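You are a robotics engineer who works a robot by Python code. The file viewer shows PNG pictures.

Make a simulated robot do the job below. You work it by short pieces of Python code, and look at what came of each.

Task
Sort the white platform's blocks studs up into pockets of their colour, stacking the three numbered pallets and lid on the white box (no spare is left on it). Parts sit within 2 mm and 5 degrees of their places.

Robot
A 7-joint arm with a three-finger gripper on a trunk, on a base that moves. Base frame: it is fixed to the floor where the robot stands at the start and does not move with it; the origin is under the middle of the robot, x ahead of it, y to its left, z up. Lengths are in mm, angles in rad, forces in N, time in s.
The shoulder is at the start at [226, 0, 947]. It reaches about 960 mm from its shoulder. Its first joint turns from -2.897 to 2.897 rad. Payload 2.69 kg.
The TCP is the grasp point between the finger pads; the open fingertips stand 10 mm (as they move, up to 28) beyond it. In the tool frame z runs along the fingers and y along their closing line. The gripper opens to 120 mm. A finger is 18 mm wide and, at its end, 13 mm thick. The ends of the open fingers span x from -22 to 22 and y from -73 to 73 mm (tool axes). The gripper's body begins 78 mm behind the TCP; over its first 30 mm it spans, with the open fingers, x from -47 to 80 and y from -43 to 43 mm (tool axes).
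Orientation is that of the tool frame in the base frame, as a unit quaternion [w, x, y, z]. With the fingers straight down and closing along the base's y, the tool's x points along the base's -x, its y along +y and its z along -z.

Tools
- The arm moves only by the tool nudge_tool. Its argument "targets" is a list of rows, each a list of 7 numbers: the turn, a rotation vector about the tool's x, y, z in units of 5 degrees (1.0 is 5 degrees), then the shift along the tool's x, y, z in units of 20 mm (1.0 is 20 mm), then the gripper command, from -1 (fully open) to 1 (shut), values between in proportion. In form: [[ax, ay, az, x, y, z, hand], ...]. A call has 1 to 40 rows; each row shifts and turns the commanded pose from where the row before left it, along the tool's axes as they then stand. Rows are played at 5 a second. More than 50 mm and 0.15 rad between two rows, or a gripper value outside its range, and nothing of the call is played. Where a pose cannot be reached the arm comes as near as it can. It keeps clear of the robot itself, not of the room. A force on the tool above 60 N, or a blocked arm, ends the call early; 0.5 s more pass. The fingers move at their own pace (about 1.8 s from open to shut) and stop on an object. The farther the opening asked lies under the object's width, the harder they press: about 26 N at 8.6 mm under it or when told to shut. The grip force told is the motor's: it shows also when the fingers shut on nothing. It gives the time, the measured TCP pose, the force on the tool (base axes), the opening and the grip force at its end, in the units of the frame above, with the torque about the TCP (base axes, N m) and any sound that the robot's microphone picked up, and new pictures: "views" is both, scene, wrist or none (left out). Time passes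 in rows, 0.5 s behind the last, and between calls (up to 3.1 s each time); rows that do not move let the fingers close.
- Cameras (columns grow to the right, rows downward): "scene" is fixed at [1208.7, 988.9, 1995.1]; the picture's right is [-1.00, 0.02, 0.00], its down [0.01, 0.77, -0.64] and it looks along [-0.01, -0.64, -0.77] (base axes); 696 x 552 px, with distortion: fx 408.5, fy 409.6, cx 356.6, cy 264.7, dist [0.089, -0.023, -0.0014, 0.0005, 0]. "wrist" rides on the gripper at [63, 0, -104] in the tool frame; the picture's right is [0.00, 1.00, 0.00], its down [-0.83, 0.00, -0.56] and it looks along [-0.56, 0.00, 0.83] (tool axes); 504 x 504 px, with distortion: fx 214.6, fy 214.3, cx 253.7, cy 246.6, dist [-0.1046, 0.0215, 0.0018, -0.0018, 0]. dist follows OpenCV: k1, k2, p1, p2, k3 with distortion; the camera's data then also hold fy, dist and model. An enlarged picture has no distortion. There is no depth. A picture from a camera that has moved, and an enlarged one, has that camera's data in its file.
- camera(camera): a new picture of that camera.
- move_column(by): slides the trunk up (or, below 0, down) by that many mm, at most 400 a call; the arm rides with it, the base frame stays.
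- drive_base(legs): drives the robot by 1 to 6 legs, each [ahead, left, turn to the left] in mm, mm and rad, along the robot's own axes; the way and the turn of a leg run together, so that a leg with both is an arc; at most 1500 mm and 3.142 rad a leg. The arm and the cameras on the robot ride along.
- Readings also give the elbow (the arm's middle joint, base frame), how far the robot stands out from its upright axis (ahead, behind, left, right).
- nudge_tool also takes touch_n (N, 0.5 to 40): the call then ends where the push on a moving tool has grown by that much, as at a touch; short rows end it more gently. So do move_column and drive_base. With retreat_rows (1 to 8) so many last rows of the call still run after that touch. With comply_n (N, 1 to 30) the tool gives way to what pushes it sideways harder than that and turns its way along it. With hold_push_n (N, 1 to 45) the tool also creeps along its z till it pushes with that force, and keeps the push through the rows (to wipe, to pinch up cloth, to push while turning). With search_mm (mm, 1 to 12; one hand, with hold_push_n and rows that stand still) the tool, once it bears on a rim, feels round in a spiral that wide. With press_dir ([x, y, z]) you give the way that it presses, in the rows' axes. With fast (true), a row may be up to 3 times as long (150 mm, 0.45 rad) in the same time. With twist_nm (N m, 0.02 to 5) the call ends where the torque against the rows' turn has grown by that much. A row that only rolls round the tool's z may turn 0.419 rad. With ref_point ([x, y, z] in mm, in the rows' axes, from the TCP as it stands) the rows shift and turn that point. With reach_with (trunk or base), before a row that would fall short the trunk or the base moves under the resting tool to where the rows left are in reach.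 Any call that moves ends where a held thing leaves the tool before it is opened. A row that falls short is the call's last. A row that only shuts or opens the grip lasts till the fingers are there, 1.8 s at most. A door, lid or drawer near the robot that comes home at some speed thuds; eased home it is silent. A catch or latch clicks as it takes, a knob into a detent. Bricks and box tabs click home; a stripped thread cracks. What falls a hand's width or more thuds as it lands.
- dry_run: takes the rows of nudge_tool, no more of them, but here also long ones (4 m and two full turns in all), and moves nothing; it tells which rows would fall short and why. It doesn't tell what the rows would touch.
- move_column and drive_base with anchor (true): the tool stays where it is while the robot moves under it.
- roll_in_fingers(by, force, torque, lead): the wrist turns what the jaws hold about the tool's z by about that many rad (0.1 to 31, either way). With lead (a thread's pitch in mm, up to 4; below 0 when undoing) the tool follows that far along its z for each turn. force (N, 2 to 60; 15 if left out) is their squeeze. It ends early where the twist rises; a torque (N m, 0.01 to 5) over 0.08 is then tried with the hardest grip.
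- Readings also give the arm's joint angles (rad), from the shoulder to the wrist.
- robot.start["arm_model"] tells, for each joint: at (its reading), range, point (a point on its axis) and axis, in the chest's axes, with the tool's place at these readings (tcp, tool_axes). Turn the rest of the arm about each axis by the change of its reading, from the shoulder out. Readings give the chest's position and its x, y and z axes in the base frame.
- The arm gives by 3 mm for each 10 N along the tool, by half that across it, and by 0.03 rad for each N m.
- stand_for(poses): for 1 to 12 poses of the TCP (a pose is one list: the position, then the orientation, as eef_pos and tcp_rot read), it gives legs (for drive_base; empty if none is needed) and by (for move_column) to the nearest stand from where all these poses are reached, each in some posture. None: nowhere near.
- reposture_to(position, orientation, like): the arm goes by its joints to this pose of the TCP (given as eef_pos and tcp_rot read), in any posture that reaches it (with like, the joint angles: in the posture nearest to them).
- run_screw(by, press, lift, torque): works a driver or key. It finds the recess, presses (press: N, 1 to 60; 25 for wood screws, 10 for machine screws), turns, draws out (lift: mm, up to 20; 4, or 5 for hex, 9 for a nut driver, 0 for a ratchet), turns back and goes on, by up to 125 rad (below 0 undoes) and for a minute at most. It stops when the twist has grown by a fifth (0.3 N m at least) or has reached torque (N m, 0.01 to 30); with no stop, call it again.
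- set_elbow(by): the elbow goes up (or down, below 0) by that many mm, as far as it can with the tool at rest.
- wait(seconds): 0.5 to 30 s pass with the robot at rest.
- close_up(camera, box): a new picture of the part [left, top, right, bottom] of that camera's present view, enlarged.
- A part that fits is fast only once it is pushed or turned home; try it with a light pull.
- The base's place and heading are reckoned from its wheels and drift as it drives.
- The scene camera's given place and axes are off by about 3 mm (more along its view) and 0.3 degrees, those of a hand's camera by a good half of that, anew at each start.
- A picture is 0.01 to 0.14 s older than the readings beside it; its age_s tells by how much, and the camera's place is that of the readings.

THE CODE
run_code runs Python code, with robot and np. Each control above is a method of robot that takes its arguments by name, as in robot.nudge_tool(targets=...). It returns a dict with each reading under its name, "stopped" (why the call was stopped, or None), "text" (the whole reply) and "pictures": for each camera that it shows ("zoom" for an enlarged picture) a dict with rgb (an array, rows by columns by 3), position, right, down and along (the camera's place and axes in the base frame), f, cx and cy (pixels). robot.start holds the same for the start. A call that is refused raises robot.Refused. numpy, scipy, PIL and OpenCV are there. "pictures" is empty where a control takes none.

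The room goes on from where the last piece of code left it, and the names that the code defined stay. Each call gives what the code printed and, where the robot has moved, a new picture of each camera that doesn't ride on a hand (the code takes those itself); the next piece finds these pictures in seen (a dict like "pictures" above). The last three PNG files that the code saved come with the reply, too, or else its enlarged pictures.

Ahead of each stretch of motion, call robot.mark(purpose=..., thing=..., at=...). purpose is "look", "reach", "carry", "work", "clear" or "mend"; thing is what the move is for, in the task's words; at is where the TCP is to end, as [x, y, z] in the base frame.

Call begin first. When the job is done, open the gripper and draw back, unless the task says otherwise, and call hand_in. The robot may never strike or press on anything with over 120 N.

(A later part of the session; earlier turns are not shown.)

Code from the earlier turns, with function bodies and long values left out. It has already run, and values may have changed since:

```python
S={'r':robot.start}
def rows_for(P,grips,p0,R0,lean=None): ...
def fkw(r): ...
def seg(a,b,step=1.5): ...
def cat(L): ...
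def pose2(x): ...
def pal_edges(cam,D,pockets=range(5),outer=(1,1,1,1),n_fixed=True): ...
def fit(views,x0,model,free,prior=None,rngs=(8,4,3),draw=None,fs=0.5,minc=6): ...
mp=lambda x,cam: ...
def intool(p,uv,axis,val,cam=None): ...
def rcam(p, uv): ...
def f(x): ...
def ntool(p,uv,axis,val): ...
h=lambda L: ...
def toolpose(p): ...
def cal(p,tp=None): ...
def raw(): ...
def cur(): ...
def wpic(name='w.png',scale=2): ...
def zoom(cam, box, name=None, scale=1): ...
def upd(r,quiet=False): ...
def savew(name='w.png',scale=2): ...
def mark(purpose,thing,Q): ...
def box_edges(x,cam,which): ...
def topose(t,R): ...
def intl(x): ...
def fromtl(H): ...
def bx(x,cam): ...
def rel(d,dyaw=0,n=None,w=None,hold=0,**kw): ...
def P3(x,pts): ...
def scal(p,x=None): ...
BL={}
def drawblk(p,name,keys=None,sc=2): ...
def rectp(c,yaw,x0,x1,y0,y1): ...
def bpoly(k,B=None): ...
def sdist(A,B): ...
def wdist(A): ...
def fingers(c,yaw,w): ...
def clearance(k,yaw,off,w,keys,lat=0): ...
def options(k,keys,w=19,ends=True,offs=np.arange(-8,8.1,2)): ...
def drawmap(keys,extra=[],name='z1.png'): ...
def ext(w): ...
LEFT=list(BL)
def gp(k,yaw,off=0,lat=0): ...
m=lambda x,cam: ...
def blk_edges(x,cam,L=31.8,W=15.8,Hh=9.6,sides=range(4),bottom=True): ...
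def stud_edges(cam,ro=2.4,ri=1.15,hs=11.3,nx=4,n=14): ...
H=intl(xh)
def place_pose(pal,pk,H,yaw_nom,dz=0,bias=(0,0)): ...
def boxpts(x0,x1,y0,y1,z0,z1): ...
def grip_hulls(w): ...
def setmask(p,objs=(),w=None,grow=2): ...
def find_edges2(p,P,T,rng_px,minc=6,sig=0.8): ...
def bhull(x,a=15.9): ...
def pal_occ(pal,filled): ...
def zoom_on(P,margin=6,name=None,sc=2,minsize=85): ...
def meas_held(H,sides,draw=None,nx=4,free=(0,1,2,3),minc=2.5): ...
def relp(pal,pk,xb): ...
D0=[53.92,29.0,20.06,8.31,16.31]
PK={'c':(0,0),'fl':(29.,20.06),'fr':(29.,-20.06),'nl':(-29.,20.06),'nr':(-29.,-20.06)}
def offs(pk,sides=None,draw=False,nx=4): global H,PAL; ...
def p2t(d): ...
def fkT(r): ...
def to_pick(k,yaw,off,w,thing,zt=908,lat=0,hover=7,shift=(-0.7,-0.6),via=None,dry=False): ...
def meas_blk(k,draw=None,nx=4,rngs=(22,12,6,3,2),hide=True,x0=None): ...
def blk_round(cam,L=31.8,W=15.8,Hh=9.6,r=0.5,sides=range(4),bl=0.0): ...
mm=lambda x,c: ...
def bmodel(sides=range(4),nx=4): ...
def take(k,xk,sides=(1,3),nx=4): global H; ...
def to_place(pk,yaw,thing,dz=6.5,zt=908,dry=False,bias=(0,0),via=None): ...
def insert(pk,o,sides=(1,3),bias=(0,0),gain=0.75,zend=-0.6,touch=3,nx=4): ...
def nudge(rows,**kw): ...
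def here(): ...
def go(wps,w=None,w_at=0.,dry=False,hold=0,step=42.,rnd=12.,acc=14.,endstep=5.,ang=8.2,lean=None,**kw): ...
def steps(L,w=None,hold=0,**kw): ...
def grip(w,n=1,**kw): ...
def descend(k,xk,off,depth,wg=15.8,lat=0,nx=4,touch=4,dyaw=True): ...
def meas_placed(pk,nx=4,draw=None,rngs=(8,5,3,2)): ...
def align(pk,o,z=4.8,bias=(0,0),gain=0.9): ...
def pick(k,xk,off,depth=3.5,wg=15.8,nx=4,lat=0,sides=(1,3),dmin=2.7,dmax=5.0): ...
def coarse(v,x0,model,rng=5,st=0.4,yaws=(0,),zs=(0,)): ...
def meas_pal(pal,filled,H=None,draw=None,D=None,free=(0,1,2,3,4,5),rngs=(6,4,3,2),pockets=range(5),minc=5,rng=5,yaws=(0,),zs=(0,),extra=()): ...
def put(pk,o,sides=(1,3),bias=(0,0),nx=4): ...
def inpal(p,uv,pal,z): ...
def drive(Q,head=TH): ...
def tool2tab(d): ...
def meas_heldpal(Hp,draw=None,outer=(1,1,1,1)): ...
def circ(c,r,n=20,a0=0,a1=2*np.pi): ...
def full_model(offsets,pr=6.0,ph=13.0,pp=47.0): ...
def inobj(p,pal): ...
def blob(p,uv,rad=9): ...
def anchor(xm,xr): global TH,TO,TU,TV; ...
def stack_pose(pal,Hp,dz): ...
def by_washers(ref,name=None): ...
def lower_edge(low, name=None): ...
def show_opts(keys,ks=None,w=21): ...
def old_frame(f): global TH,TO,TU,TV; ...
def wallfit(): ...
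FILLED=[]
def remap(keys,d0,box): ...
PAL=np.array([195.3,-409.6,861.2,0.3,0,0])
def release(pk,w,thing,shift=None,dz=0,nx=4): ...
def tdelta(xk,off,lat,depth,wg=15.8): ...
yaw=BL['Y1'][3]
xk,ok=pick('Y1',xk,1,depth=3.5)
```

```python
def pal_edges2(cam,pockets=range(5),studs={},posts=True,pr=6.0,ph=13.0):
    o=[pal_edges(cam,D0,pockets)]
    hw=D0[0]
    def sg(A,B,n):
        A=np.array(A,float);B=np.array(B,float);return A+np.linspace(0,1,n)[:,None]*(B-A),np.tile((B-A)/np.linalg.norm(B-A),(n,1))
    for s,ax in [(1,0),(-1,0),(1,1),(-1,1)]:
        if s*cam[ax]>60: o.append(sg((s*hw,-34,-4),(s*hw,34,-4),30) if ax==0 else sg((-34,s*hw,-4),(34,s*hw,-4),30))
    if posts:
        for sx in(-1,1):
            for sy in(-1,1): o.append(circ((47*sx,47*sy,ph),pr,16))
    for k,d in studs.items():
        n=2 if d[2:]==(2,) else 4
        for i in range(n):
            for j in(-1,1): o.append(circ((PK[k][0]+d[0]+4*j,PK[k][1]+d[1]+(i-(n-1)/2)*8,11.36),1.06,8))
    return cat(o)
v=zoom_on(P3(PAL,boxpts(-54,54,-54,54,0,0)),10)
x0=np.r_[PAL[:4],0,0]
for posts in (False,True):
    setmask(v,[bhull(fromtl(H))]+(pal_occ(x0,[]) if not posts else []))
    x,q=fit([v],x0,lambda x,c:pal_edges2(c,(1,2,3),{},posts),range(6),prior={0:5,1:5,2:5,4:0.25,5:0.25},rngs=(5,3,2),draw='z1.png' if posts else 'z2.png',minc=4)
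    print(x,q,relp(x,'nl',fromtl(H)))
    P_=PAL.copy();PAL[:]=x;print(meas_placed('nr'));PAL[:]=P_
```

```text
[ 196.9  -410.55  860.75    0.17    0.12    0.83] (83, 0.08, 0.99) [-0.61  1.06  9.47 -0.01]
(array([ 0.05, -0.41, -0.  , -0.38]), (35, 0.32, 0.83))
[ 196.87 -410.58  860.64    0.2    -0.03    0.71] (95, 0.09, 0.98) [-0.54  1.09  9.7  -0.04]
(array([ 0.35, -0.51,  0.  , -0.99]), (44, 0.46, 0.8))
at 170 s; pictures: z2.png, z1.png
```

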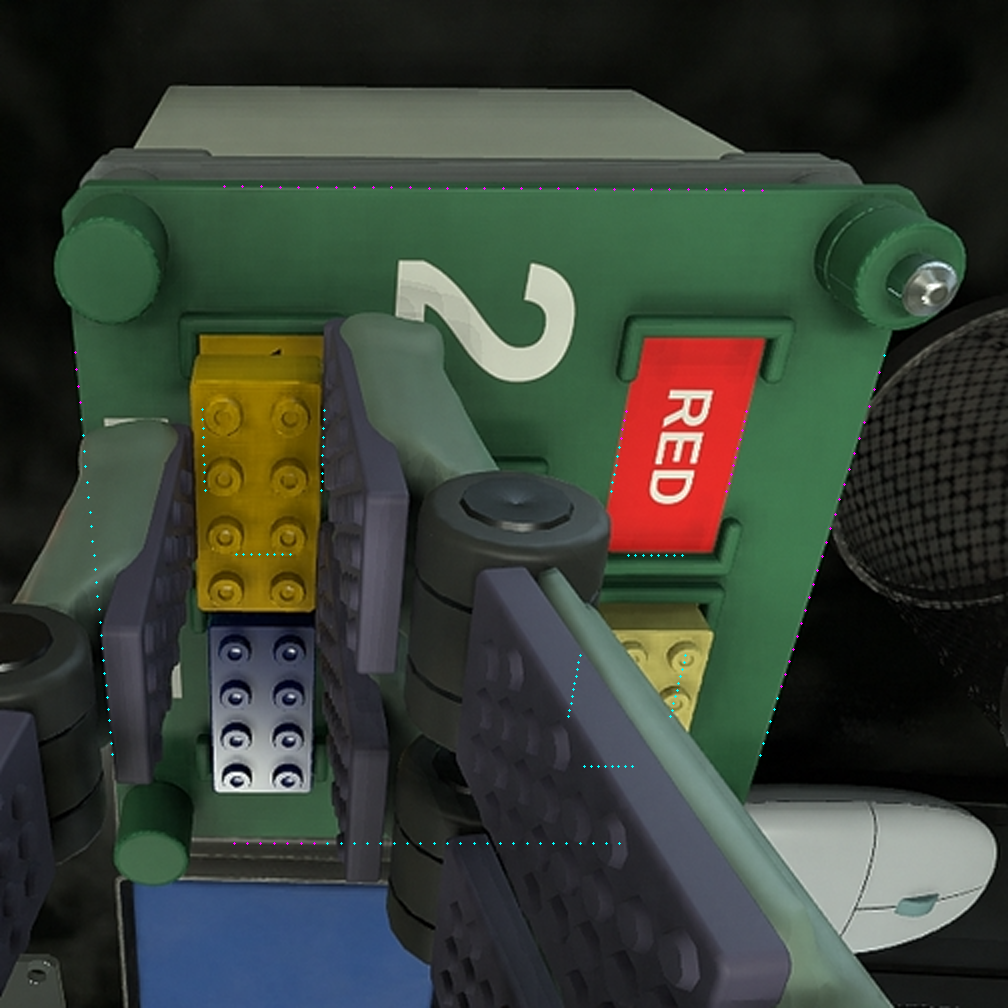

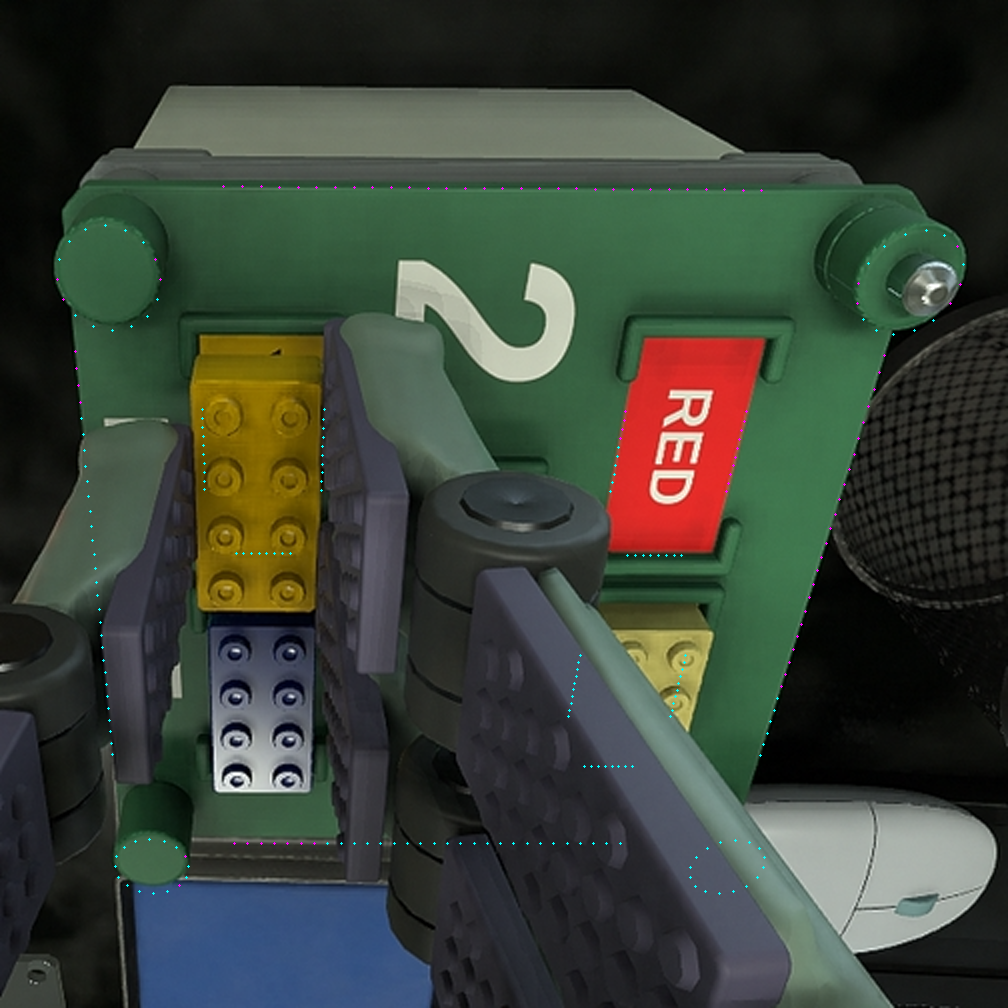

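```python
def chroma(v):
    a=v['rgb'].astype(float);w=dict(v);w['rgb']=np.clip(np.dstack([a[...,1]-a[...,0],a[...,1]-a[...,2],0.25*a.mean(2)-30])*1.2+110,0,255).astype(np.uint8)
    for k in list(w):
        if k not in ('rgb','position','right','down','along','f','cx','cy','tp','mask','fy','dist','model','age_s'): print('extra key',k)
    return w
setmask(v,[bhull(fromtl(H))]+pal_occ(x0,[]))
vc=chroma(v)
x,q=fit([vc],x0,lambda x,c:pal_edges2(c,(1,2,3),{},False),range(6),prior={0:5,1:5,2:5,4:0.25,5:0.25},rngs=(7,5,3,2),draw='z1.png',minc=4)
print(x,q,relp(x,'nl',fromtl(H)))
P_=PAL.copy();PAL[:]=x;print(meas_placed('nr',draw='z2.png'));PAL[:]=P_
```

```text
extra key tcp
extra key raw
extra key _g0.8
[ 196.9  -410.55  860.75    0.17    0.12    0.83] (83, 0.08, 0.99) [-0.61  1.06  9.47 -0.01]
(array([ 0.12, -0.47, -0.  , -0.72]), (39, 0.52, 0.85))
at 170 s; pictures: z1.png, z2.png
```

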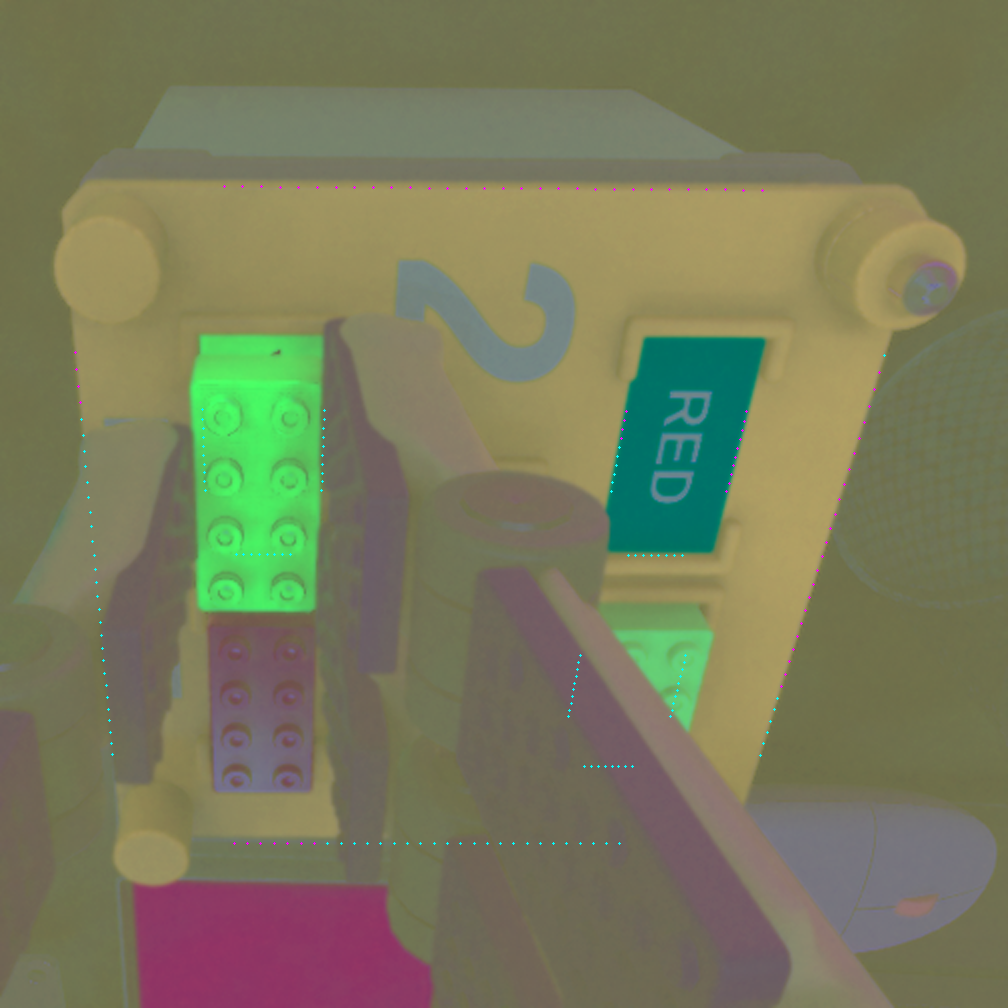

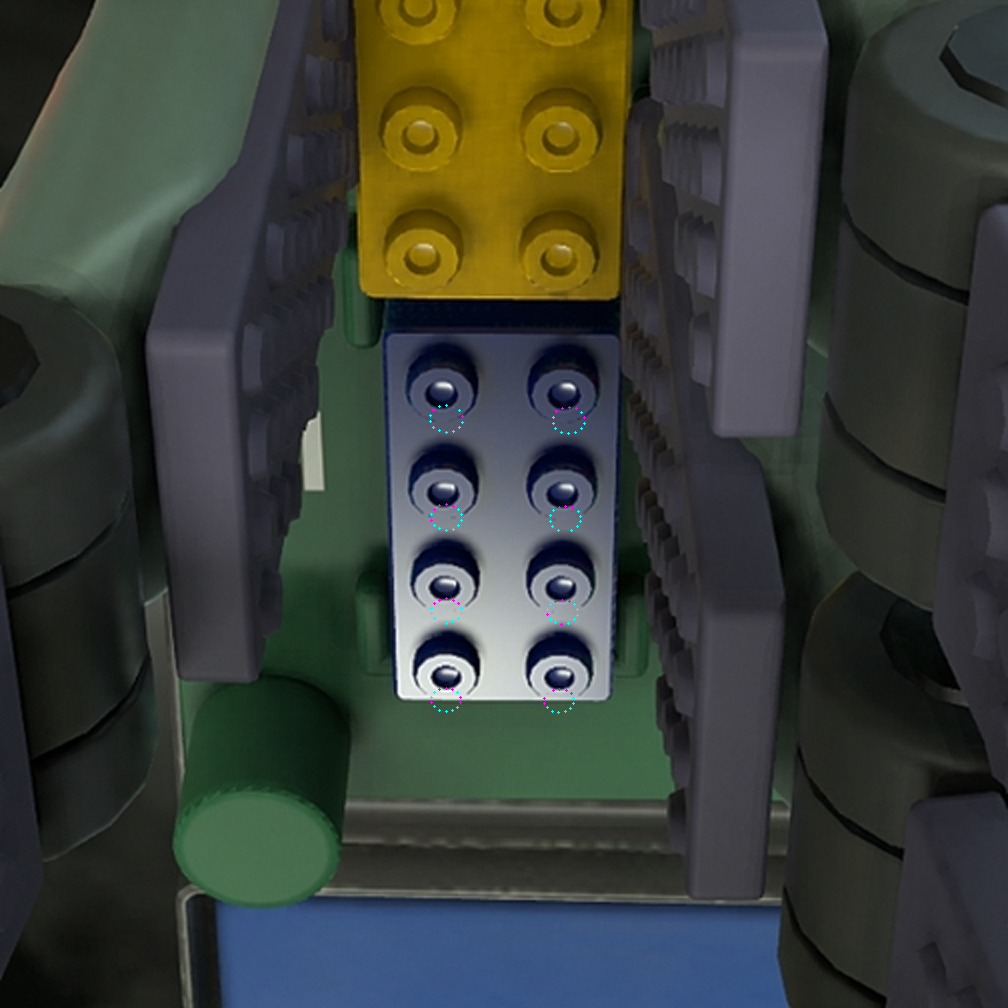

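```python
def chroma(v):
    a=v['rgb'].astype(float);w={k:b for k,b in v.items() if not k.startswith('_g')}
    w['rgb']=np.clip(np.dstack([a[...,1]-a[...,0],a[...,1]-a[...,2],0.25*a.mean(2)-30])*1.2+110,0,255).astype(np.uint8);return w
vc=chroma(v)
x,q=fit([vc],x0,lambda x,c:pal_edges2(c,(1,2,3),{},False),range(6),prior={0:5,1:5,2:5,4:0.25,5:0.25},rngs=(8,5,3,2),draw='z1.png',minc=4)
print(x,q,relp(x,'nl',fromtl(H)))
P_=PAL.copy();PAL[:]=x;print(meas_placed('nr',draw='z2.png'));PAL[:]=P_
```

```text
[ 196.72 -409.92  860.23    0.32   -0.04   -0.04] (72, 0.06, 1.0) [-0.24  0.54 10.36 -0.16]
(array([ 0.19,  0.3 , -0.  ,  0.  ]), (104, 0.12, 0.99))
at 170 s; pictures: z1.png, z2.png
```

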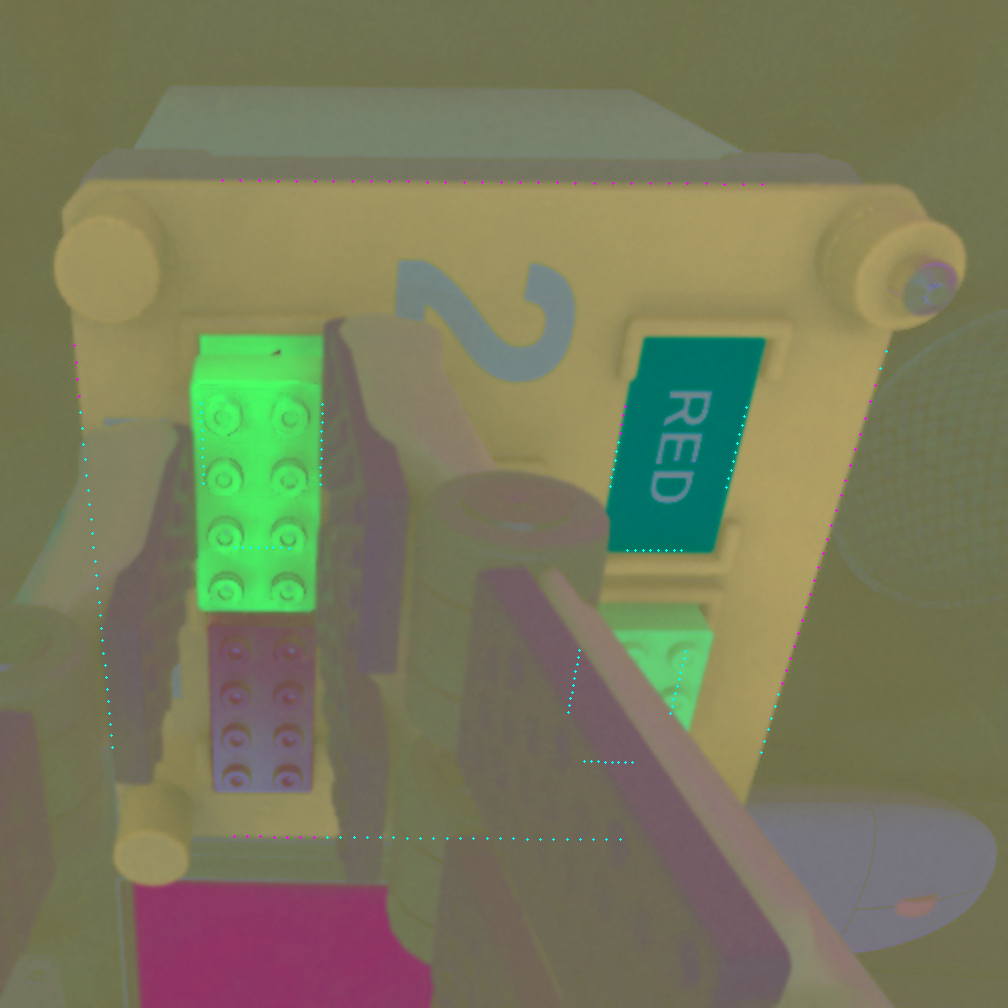

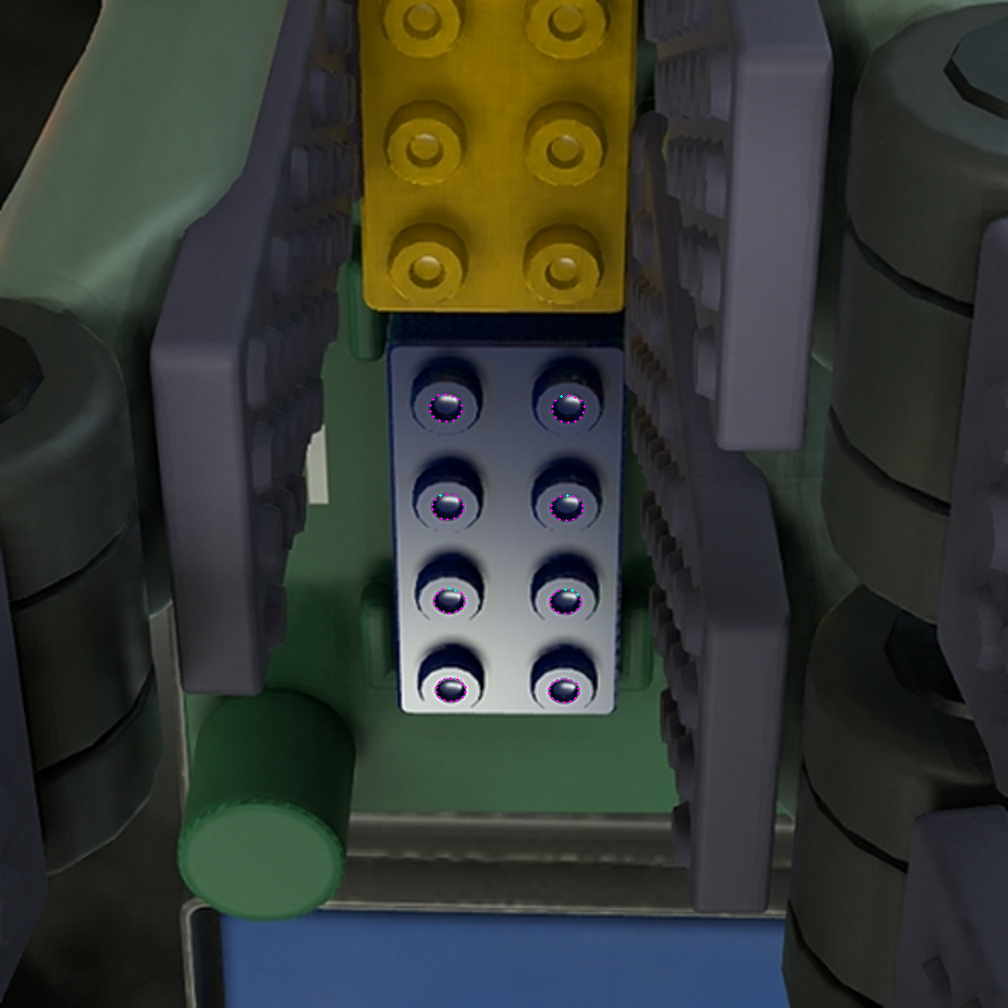

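```python
meas_pal_old=meas_pal
CHROMA=True;POCK=range(5)
def meas_pal(pal,filled,H=None,draw=None,free=(0,1,2,3,4,5),rngs=(6,4,3,2),pockets=None,minc=4,rng=5,yaws=(0,),zs=(0,),extra=(),chrom=None):
    pockets=POCK if pockets is None else pockets
    v=zoom_on(P3(pal,boxpts(-54,54,-54,54,0,0)),10);mdl=lambda x,c:pal_edges2(c,pockets,{},False)
    held=[bhull(fromtl(H))] if H is not None else []
    x=np.r_[pal[:4],0,0]
    if CHROMA if chrom is None else chrom: v=chroma(v)
    setmask(v,pal_occ(x,filled)+held+list(extra));x=coarse(v,x,mdl,rng,yaws=yaws,zs=zs)
    setmask(v,pal_occ(x,filled)+held+list(extra))
    x,q=fit([v],x,mdl,free,prior={0:5,1:5,2:5,4:0.25,5:0.25},rngs=rngs,draw=draw,minc=minc)
    assert q[0]>40 and np.abs(x[:3]-pal[:3]).max()<rng+4,(x,q)
    return x,q,v
PAL=x[:6].copy()
o=offs('nl')
o=put('nl',o,sides=(1,3),bias=(-0.15,0))
print(o,S['r']['stopped'])
```

```text
pallet [ 196.73 -409.93  860.24    0.32    0.01   -0.02] (80, 0.05, 0.91)  OFFSET [-0.25  0.56 10.31 -0.17]
t 171.3 stop None | T [ 168.8 -388.2  894.7] yaw 90.54 tilt [-0.24 -0.23] | w 15.8 gf 13.4 F [0.9, -0.9, 2.9] | elbow [-104. -153. 1077.] q [-1.461, 1.906, 1.208, 2.128, 1.089, 1.679, -2.372] chest z 943.4
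  measured - commanded [0.65 0.77 1.01] [-0.16  0.17 -0.19]
  held [-0.99 -0.09 33.32] moved [-0.    0.01  0.01] (138, 0.19, 0.99)
  pallet [ 197.91 -409.46  860.7     0.39   -0.11   -0.03] (71, 0.05, 0.97)  OFFSET [-0.13  0.26  0.72 -0.23]
  asked [ 0.05 -0.25] -10.11173881054865 got [ 0.12 -0.29 -9.6  -0.06]
[-0.13  0.26  0.72 -0.23] None
at 171 s; pictures: scene, z1.png, z2.png
```

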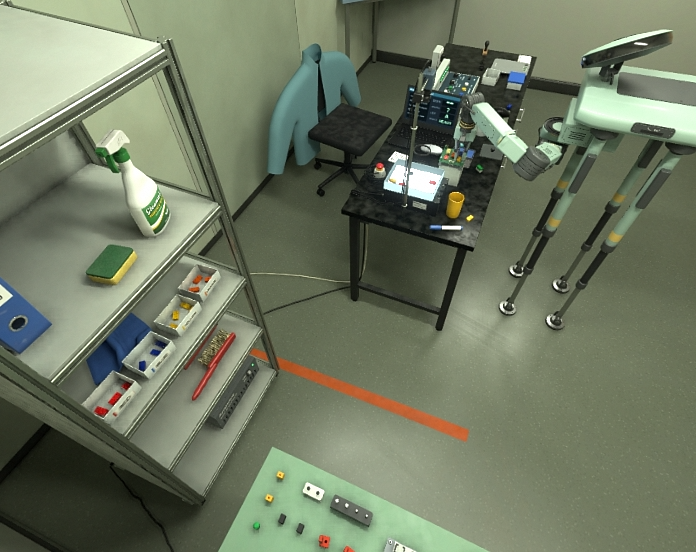

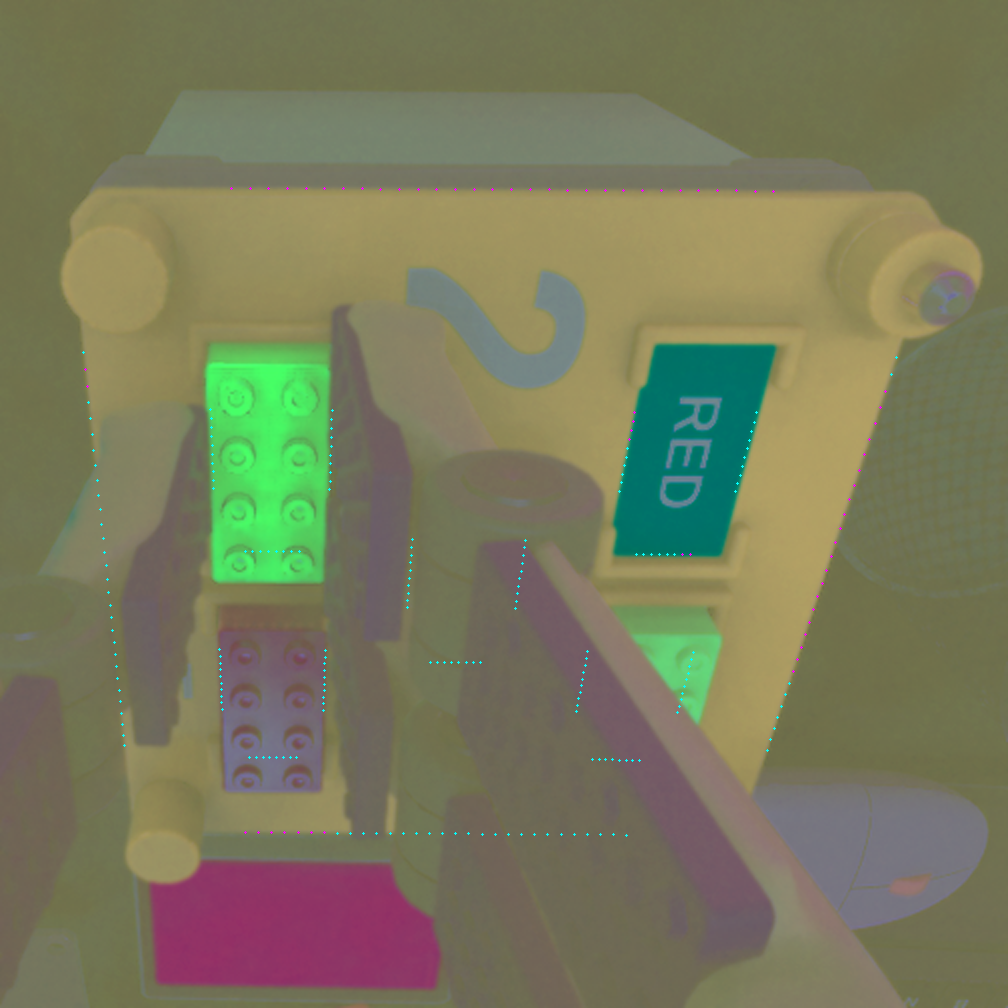

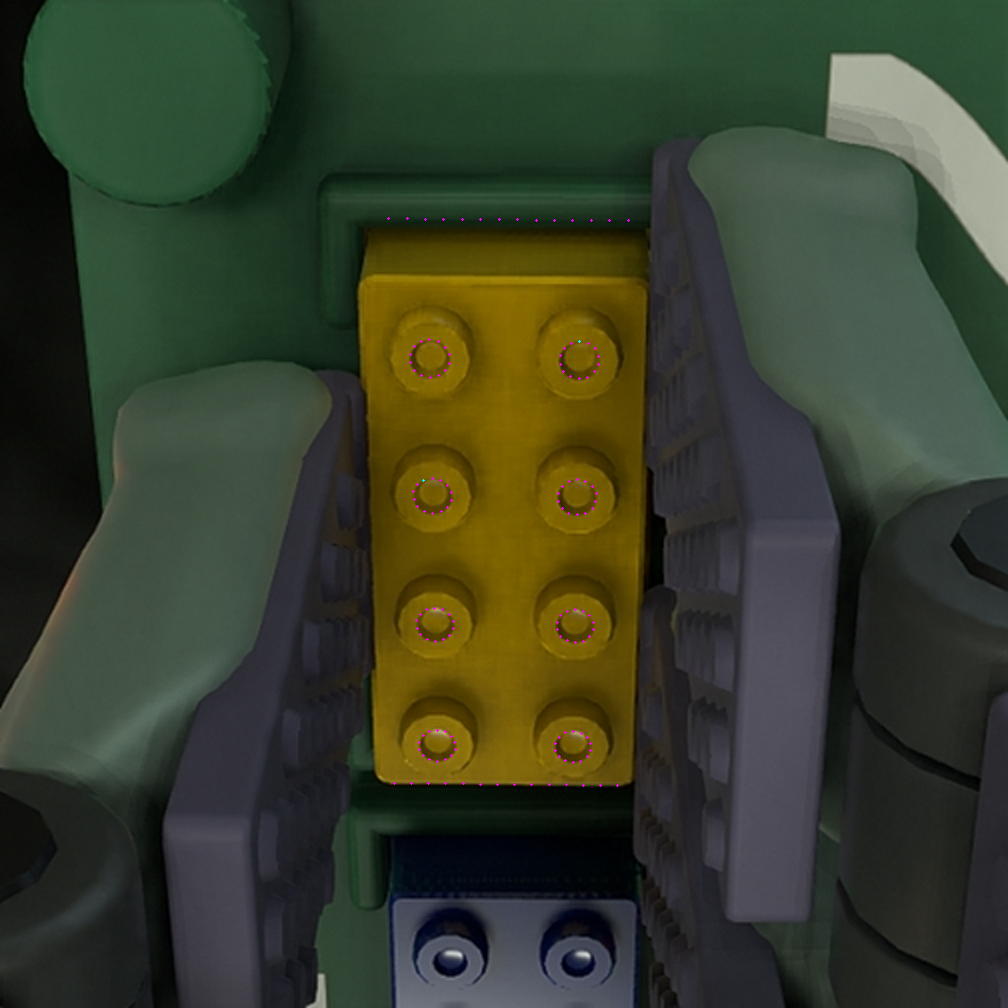

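```python
release('nl',19.2,'yellow block',shift=(-0.4,0))
print(clearance('R1',BL['R1'][3],0,25,LEFT,0),clearance('R1',BL['R1'][3],2,25,LEFT,0))
```

```text
t 171.8 stop None | T [ 167.4 -387.4  894.1] yaw 90.53 tilt [-0.26 -0.23] | w 19.5 gf 0.0 F [0.4, 0.2, 0.0] | elbow [-106. -154. 1075.] q [-1.464, 1.906, 1.21, 2.129, 1.091, 1.679, -2.37] chest z 943.3
  measured - commanded [-0.51  1.27  0.16] [-0.11  0.14 -0.14]
   fr [ 0. -0. -0.  0.] (0, nan, nan)
   c [0. 0. 0. 0.] (0, nan, nan)
   nr [0.1  0.27 0.   0.03] (104, 0.12, 0.99)
   nl [-0.13  0.03  0.    0.01] (111, 0.16, 0.99)
(np.float64(3.5492277135790826), 'wall') (np.float64(5.549146090608524), 'wall')
at 172 s; pictures: scene, z2.png
```

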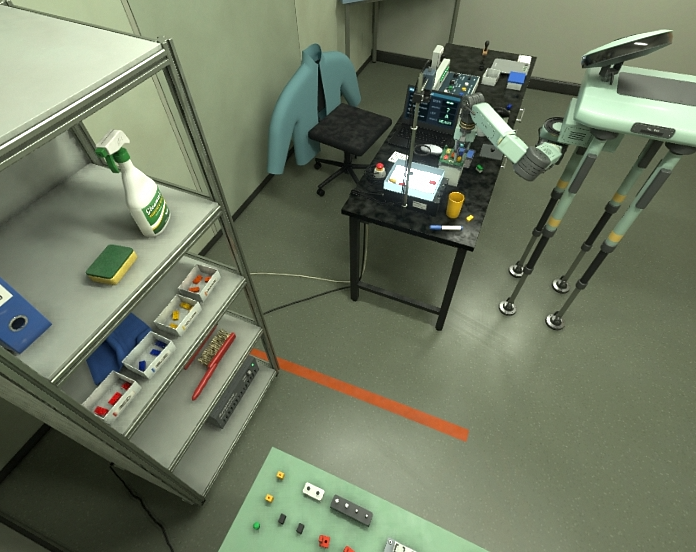

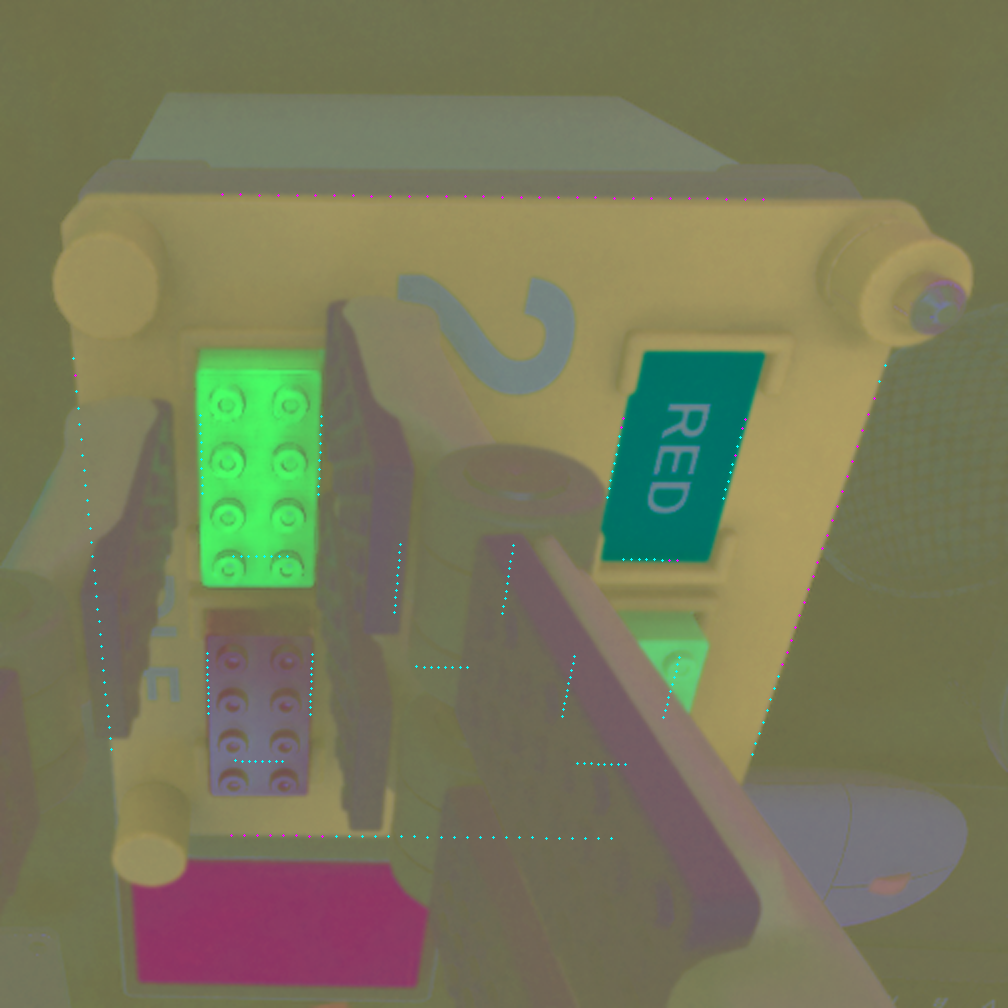

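```python
yaw=BL['R1'][3]
r=to_pick('R1',yaw,3,25,'red block',hover=8,shift=(0,0.5))
xk=meas_blk('R1','z1.png')
xk,ok=pick('R1',xk,2,depth=3.5)
print(ok)
```

```text
t 175.4 stop None | T [ 241.9 -235.3  872.6] yaw 0.21 tilt [-0.15  0.23] | w 24.2 gf 0.1 F [0.6, -0.1, 0.2] | elbow [-101. -146. 1036.] q [-1.459, 1.817, 1.353, 1.724, 1.292, 1.745, -0.354] chest z 942.0
  measured - commanded [-1.11 -1.56 -0.49] [0.23 0.15 0.2 ]
  block R1 [ 240.02 -234.01  827.94    0.24] (172, 0.11, 1.0) vs map [0.02 0.21 0.04 0.24] in tool [-1.69 -1.16 44.69]
t 176.6 stop None | T [ 242.2 -233.   861.3] yaw 0.18 tilt [-0.12  0.24] | w 24.2 gf 0.1 F [0.1, 0.8, 0.1] | elbow [-103. -142. 1033.] q [-1.463, 1.801, 1.368, 1.733, 1.307, 1.731, -0.353] chest z 942.0
  measured - commanded [-0.75 -0.03 -0.16] [0.17 0.07 0.11]
  block R1 [ 240.02 -233.81  827.94    0.21] (169, 0.12, 1.0) vs map [0.02 0.41 0.04 0.2 ] in tool [-2.04  0.88 33.32]
  asked [  0.26   1.19 -11.54] error in tool [-0.04  0.88  0.17] depth 3.33
t 177.8 stop None | T [ 241.9 -233.7  861.9] yaw 0.18 tilt [0.13 0.09] | w 16.0 gf 14.8 F [-0.7, 0.2, 0.0] | elbow [-101. -142. 1031.] q [-1.466, 1.801, 1.367, 1.738, 1.311, 1.726, -0.354] chest z 942.0
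  measured - commanded [-0.84 -0.73  0.48] [-0.03 -0.2   0.08]
  held [-1.97 -0.23 33.83] yaw in tool 0.23 (57, 0.27, 0.95) free tilt [-0.55  0.38] depth 2.84
True
at 178 s; pictures: scene, z1.png
```

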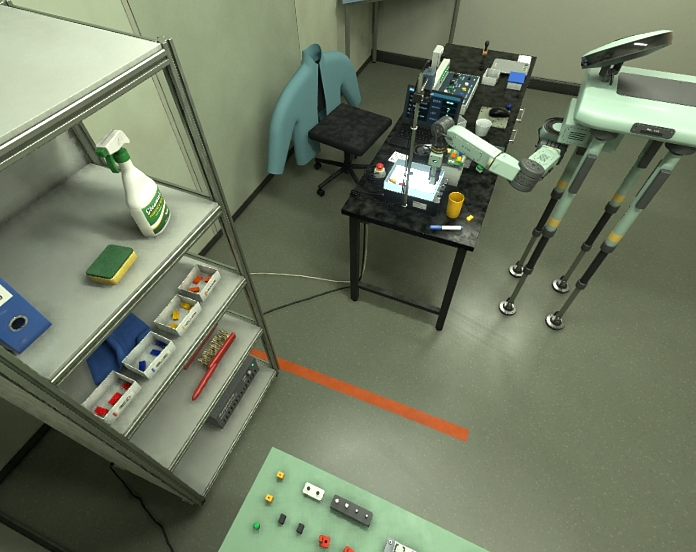

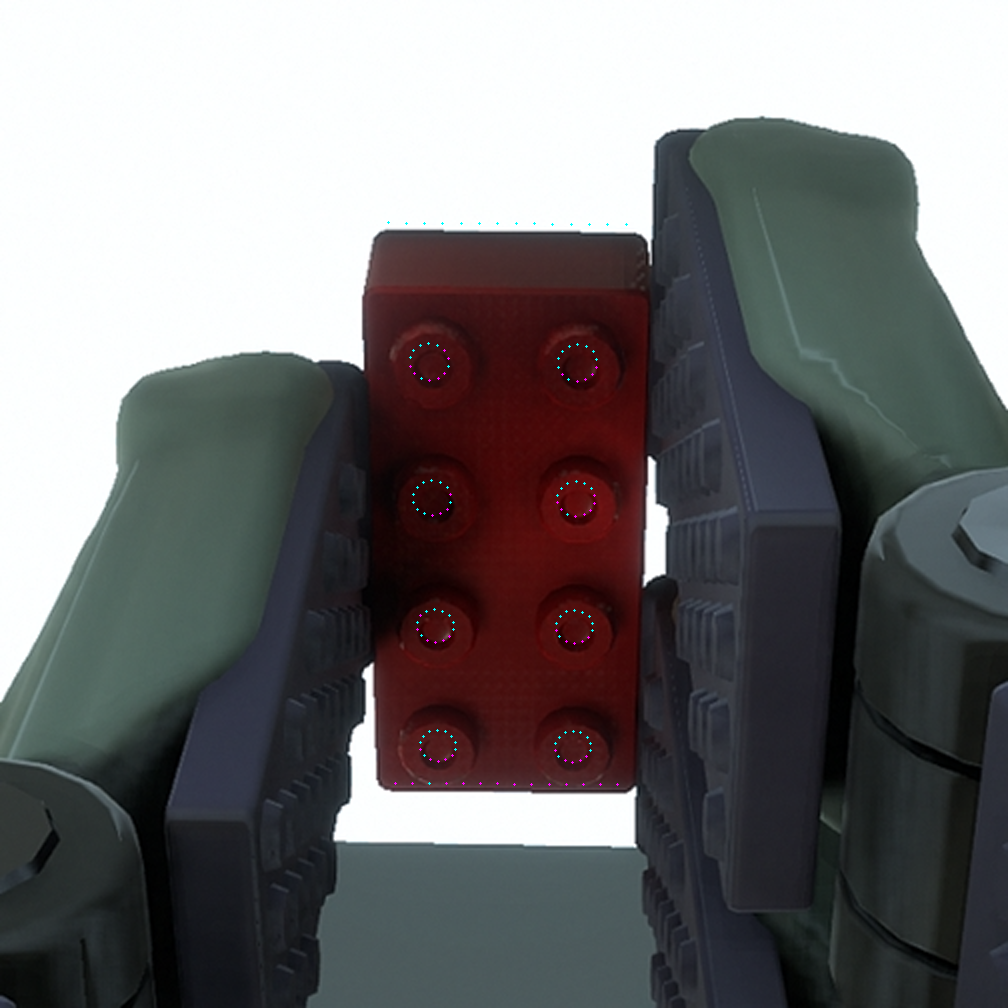

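```python
x,q,v=meas_held((H[0]+[-0.5,0.1,-0.4],H[1]),(1,3),'w.png');H=intl(x);print(H[0],q)
assert q[0]>90
PAL[:]=[195.6,-409.8,861.0,0.3,0,0]
r=to_place('fl',-90,'red block',dz=9,bias=(0.1,0))
o=offs('fl',(1,3),True)
print([meas_placed(k) for k in FILLED])
```

```text
[-2.15 -0.11 33.16] (114, 0.13, 1.0)
t 181.6 stop None | T [ 224.1 -392.3  902.6] yaw -89.08 tilt [ 0.18 -0.14] | w 16.0 gf 15.1 F [-0.3, -0.5, 0.5] | elbow [ -47. -166. 1051.] q [-1.288, 1.838, 1.225, 1.951, 1.189, 1.775, 0.77] chest z 944.8
  measured - commanded [-0.38 -0.57 -0.6 ] [-0.14 -0.18  0.04]
  held [-2.15 -0.1  33.15] moved [ 0.    0.01 -0.01] (125, 0.12, 0.99)
  pallet [ 197.61 -409.5   860.63    0.17   -0.01   -0.31] (93, 0.04, 1.0)  OFFSET [-2.18 -0.81  8.61  0.23]
[(array([-0.36, -0.1 ,  0.  ,  0.1 ]), (112, 0.1, 1.0)), (array([ 0.33,  0.43, -0.  , -0.01]), (54, 0.14, 1.0)), (array([-0.08,  0.67, -0.  , -0.67]), (65, 0.58, 0.86)), (array([ 0.41, -0.42, -0.  ,  0.12]), (45, 0.3, 0.96))]
at 182 s; pictures: scene, w.png, z1.png, z2.png
```

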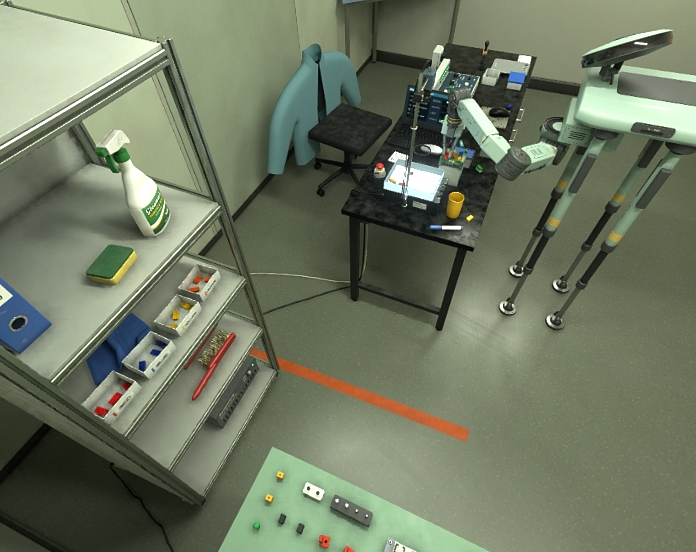

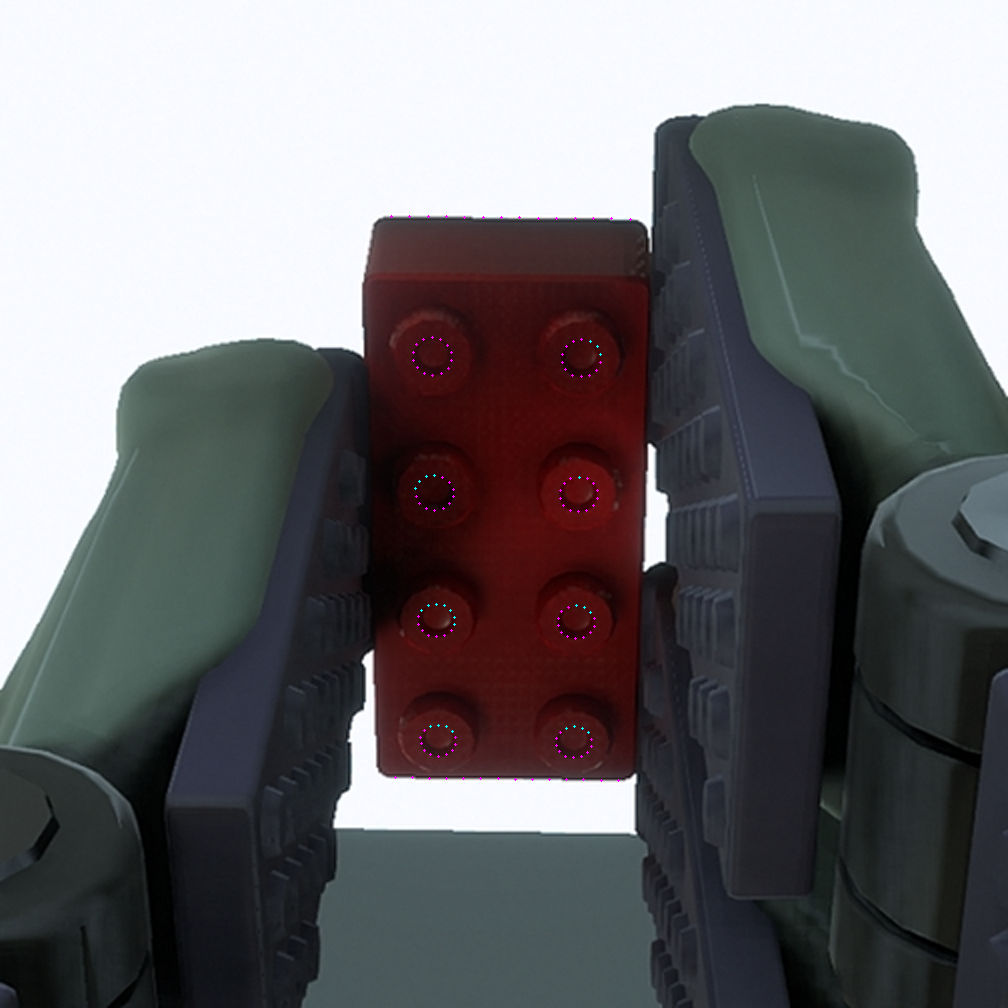

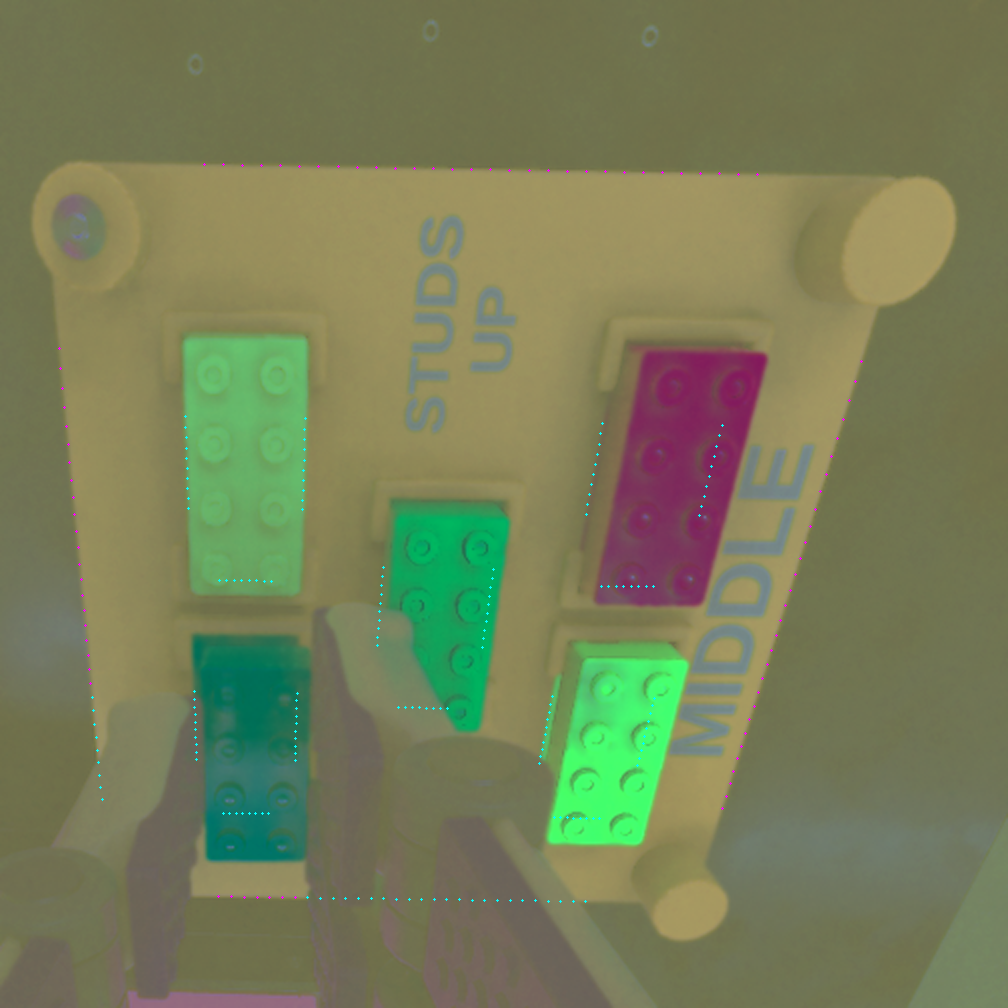

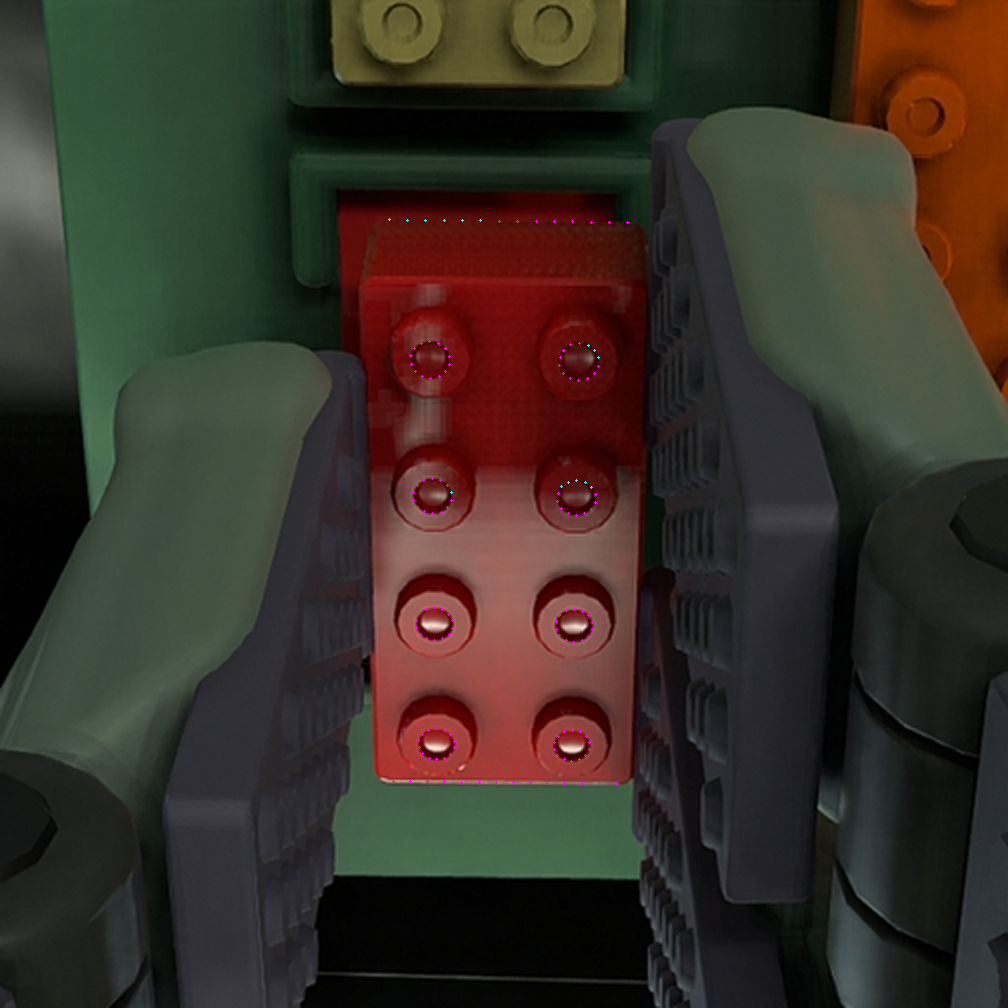

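```python
o=put('fl',o,sides=(1,3),bias=(0.25,0))
print(o,S['r']['stopped'])
```

```text
t 182.4 stop None | T [ 226.1 -390.8  899.2] yaw -89.07 tilt [ 0.14 -0.1 ] | w 16.0 gf 15.7 F [1.0, -0.2, -0.5] | elbow [ -45. -166. 1051.] q [-1.286, 1.834, 1.232, 1.95, 1.196, 1.772, 0.771] chest z 944.8
  measured - commanded [-0.16  0.49  0.05] [-0.05 -0.09  0.04]
  pallet [ 197.62 -408.8   860.74    0.16   -0.01   -0.26] (91, 0.04, 1.0)  OFFSET [-0.32 -0.    5.18  0.25]
  asked [1.82 0.62] -3.8057691121492807 got [ 1.86  0.81 -3.43  0.02]
t 183.4 stop None | T [ 226.  -391.2  896.4] yaw -89.03 tilt [ 0.22 -0.14] | w 16.0 gf 15.3 F [0.2, 1.0, -0.7] | elbow [ -46. -168. 1044.] q [-1.29, 1.827, 1.239, 1.957, 1.203, 1.765, 0.771] chest z 944.9
  measured - commanded [-0.4  -0.09  2.2 ] [-0.08 -0.14  0.07]
  held [-2.18 -0.1  33.19] moved [-0.03 -0.    0.04] (129, 0.12, 1.0)
  pallet [ 197.65 -409.44  862.48    0.31    0.06   -0.3 ] (91, 0.03, 1.0)  OFFSET [-0.3   0.15  0.57  0.14]
  asked [0.26 0.  ] -4.976268827750081 got [ 0.02  0.16 -4.61 -0.11]
[-0.3   0.15  0.57  0.14] None
at 183 s; pictures: scene, z1.png, z2.png
```

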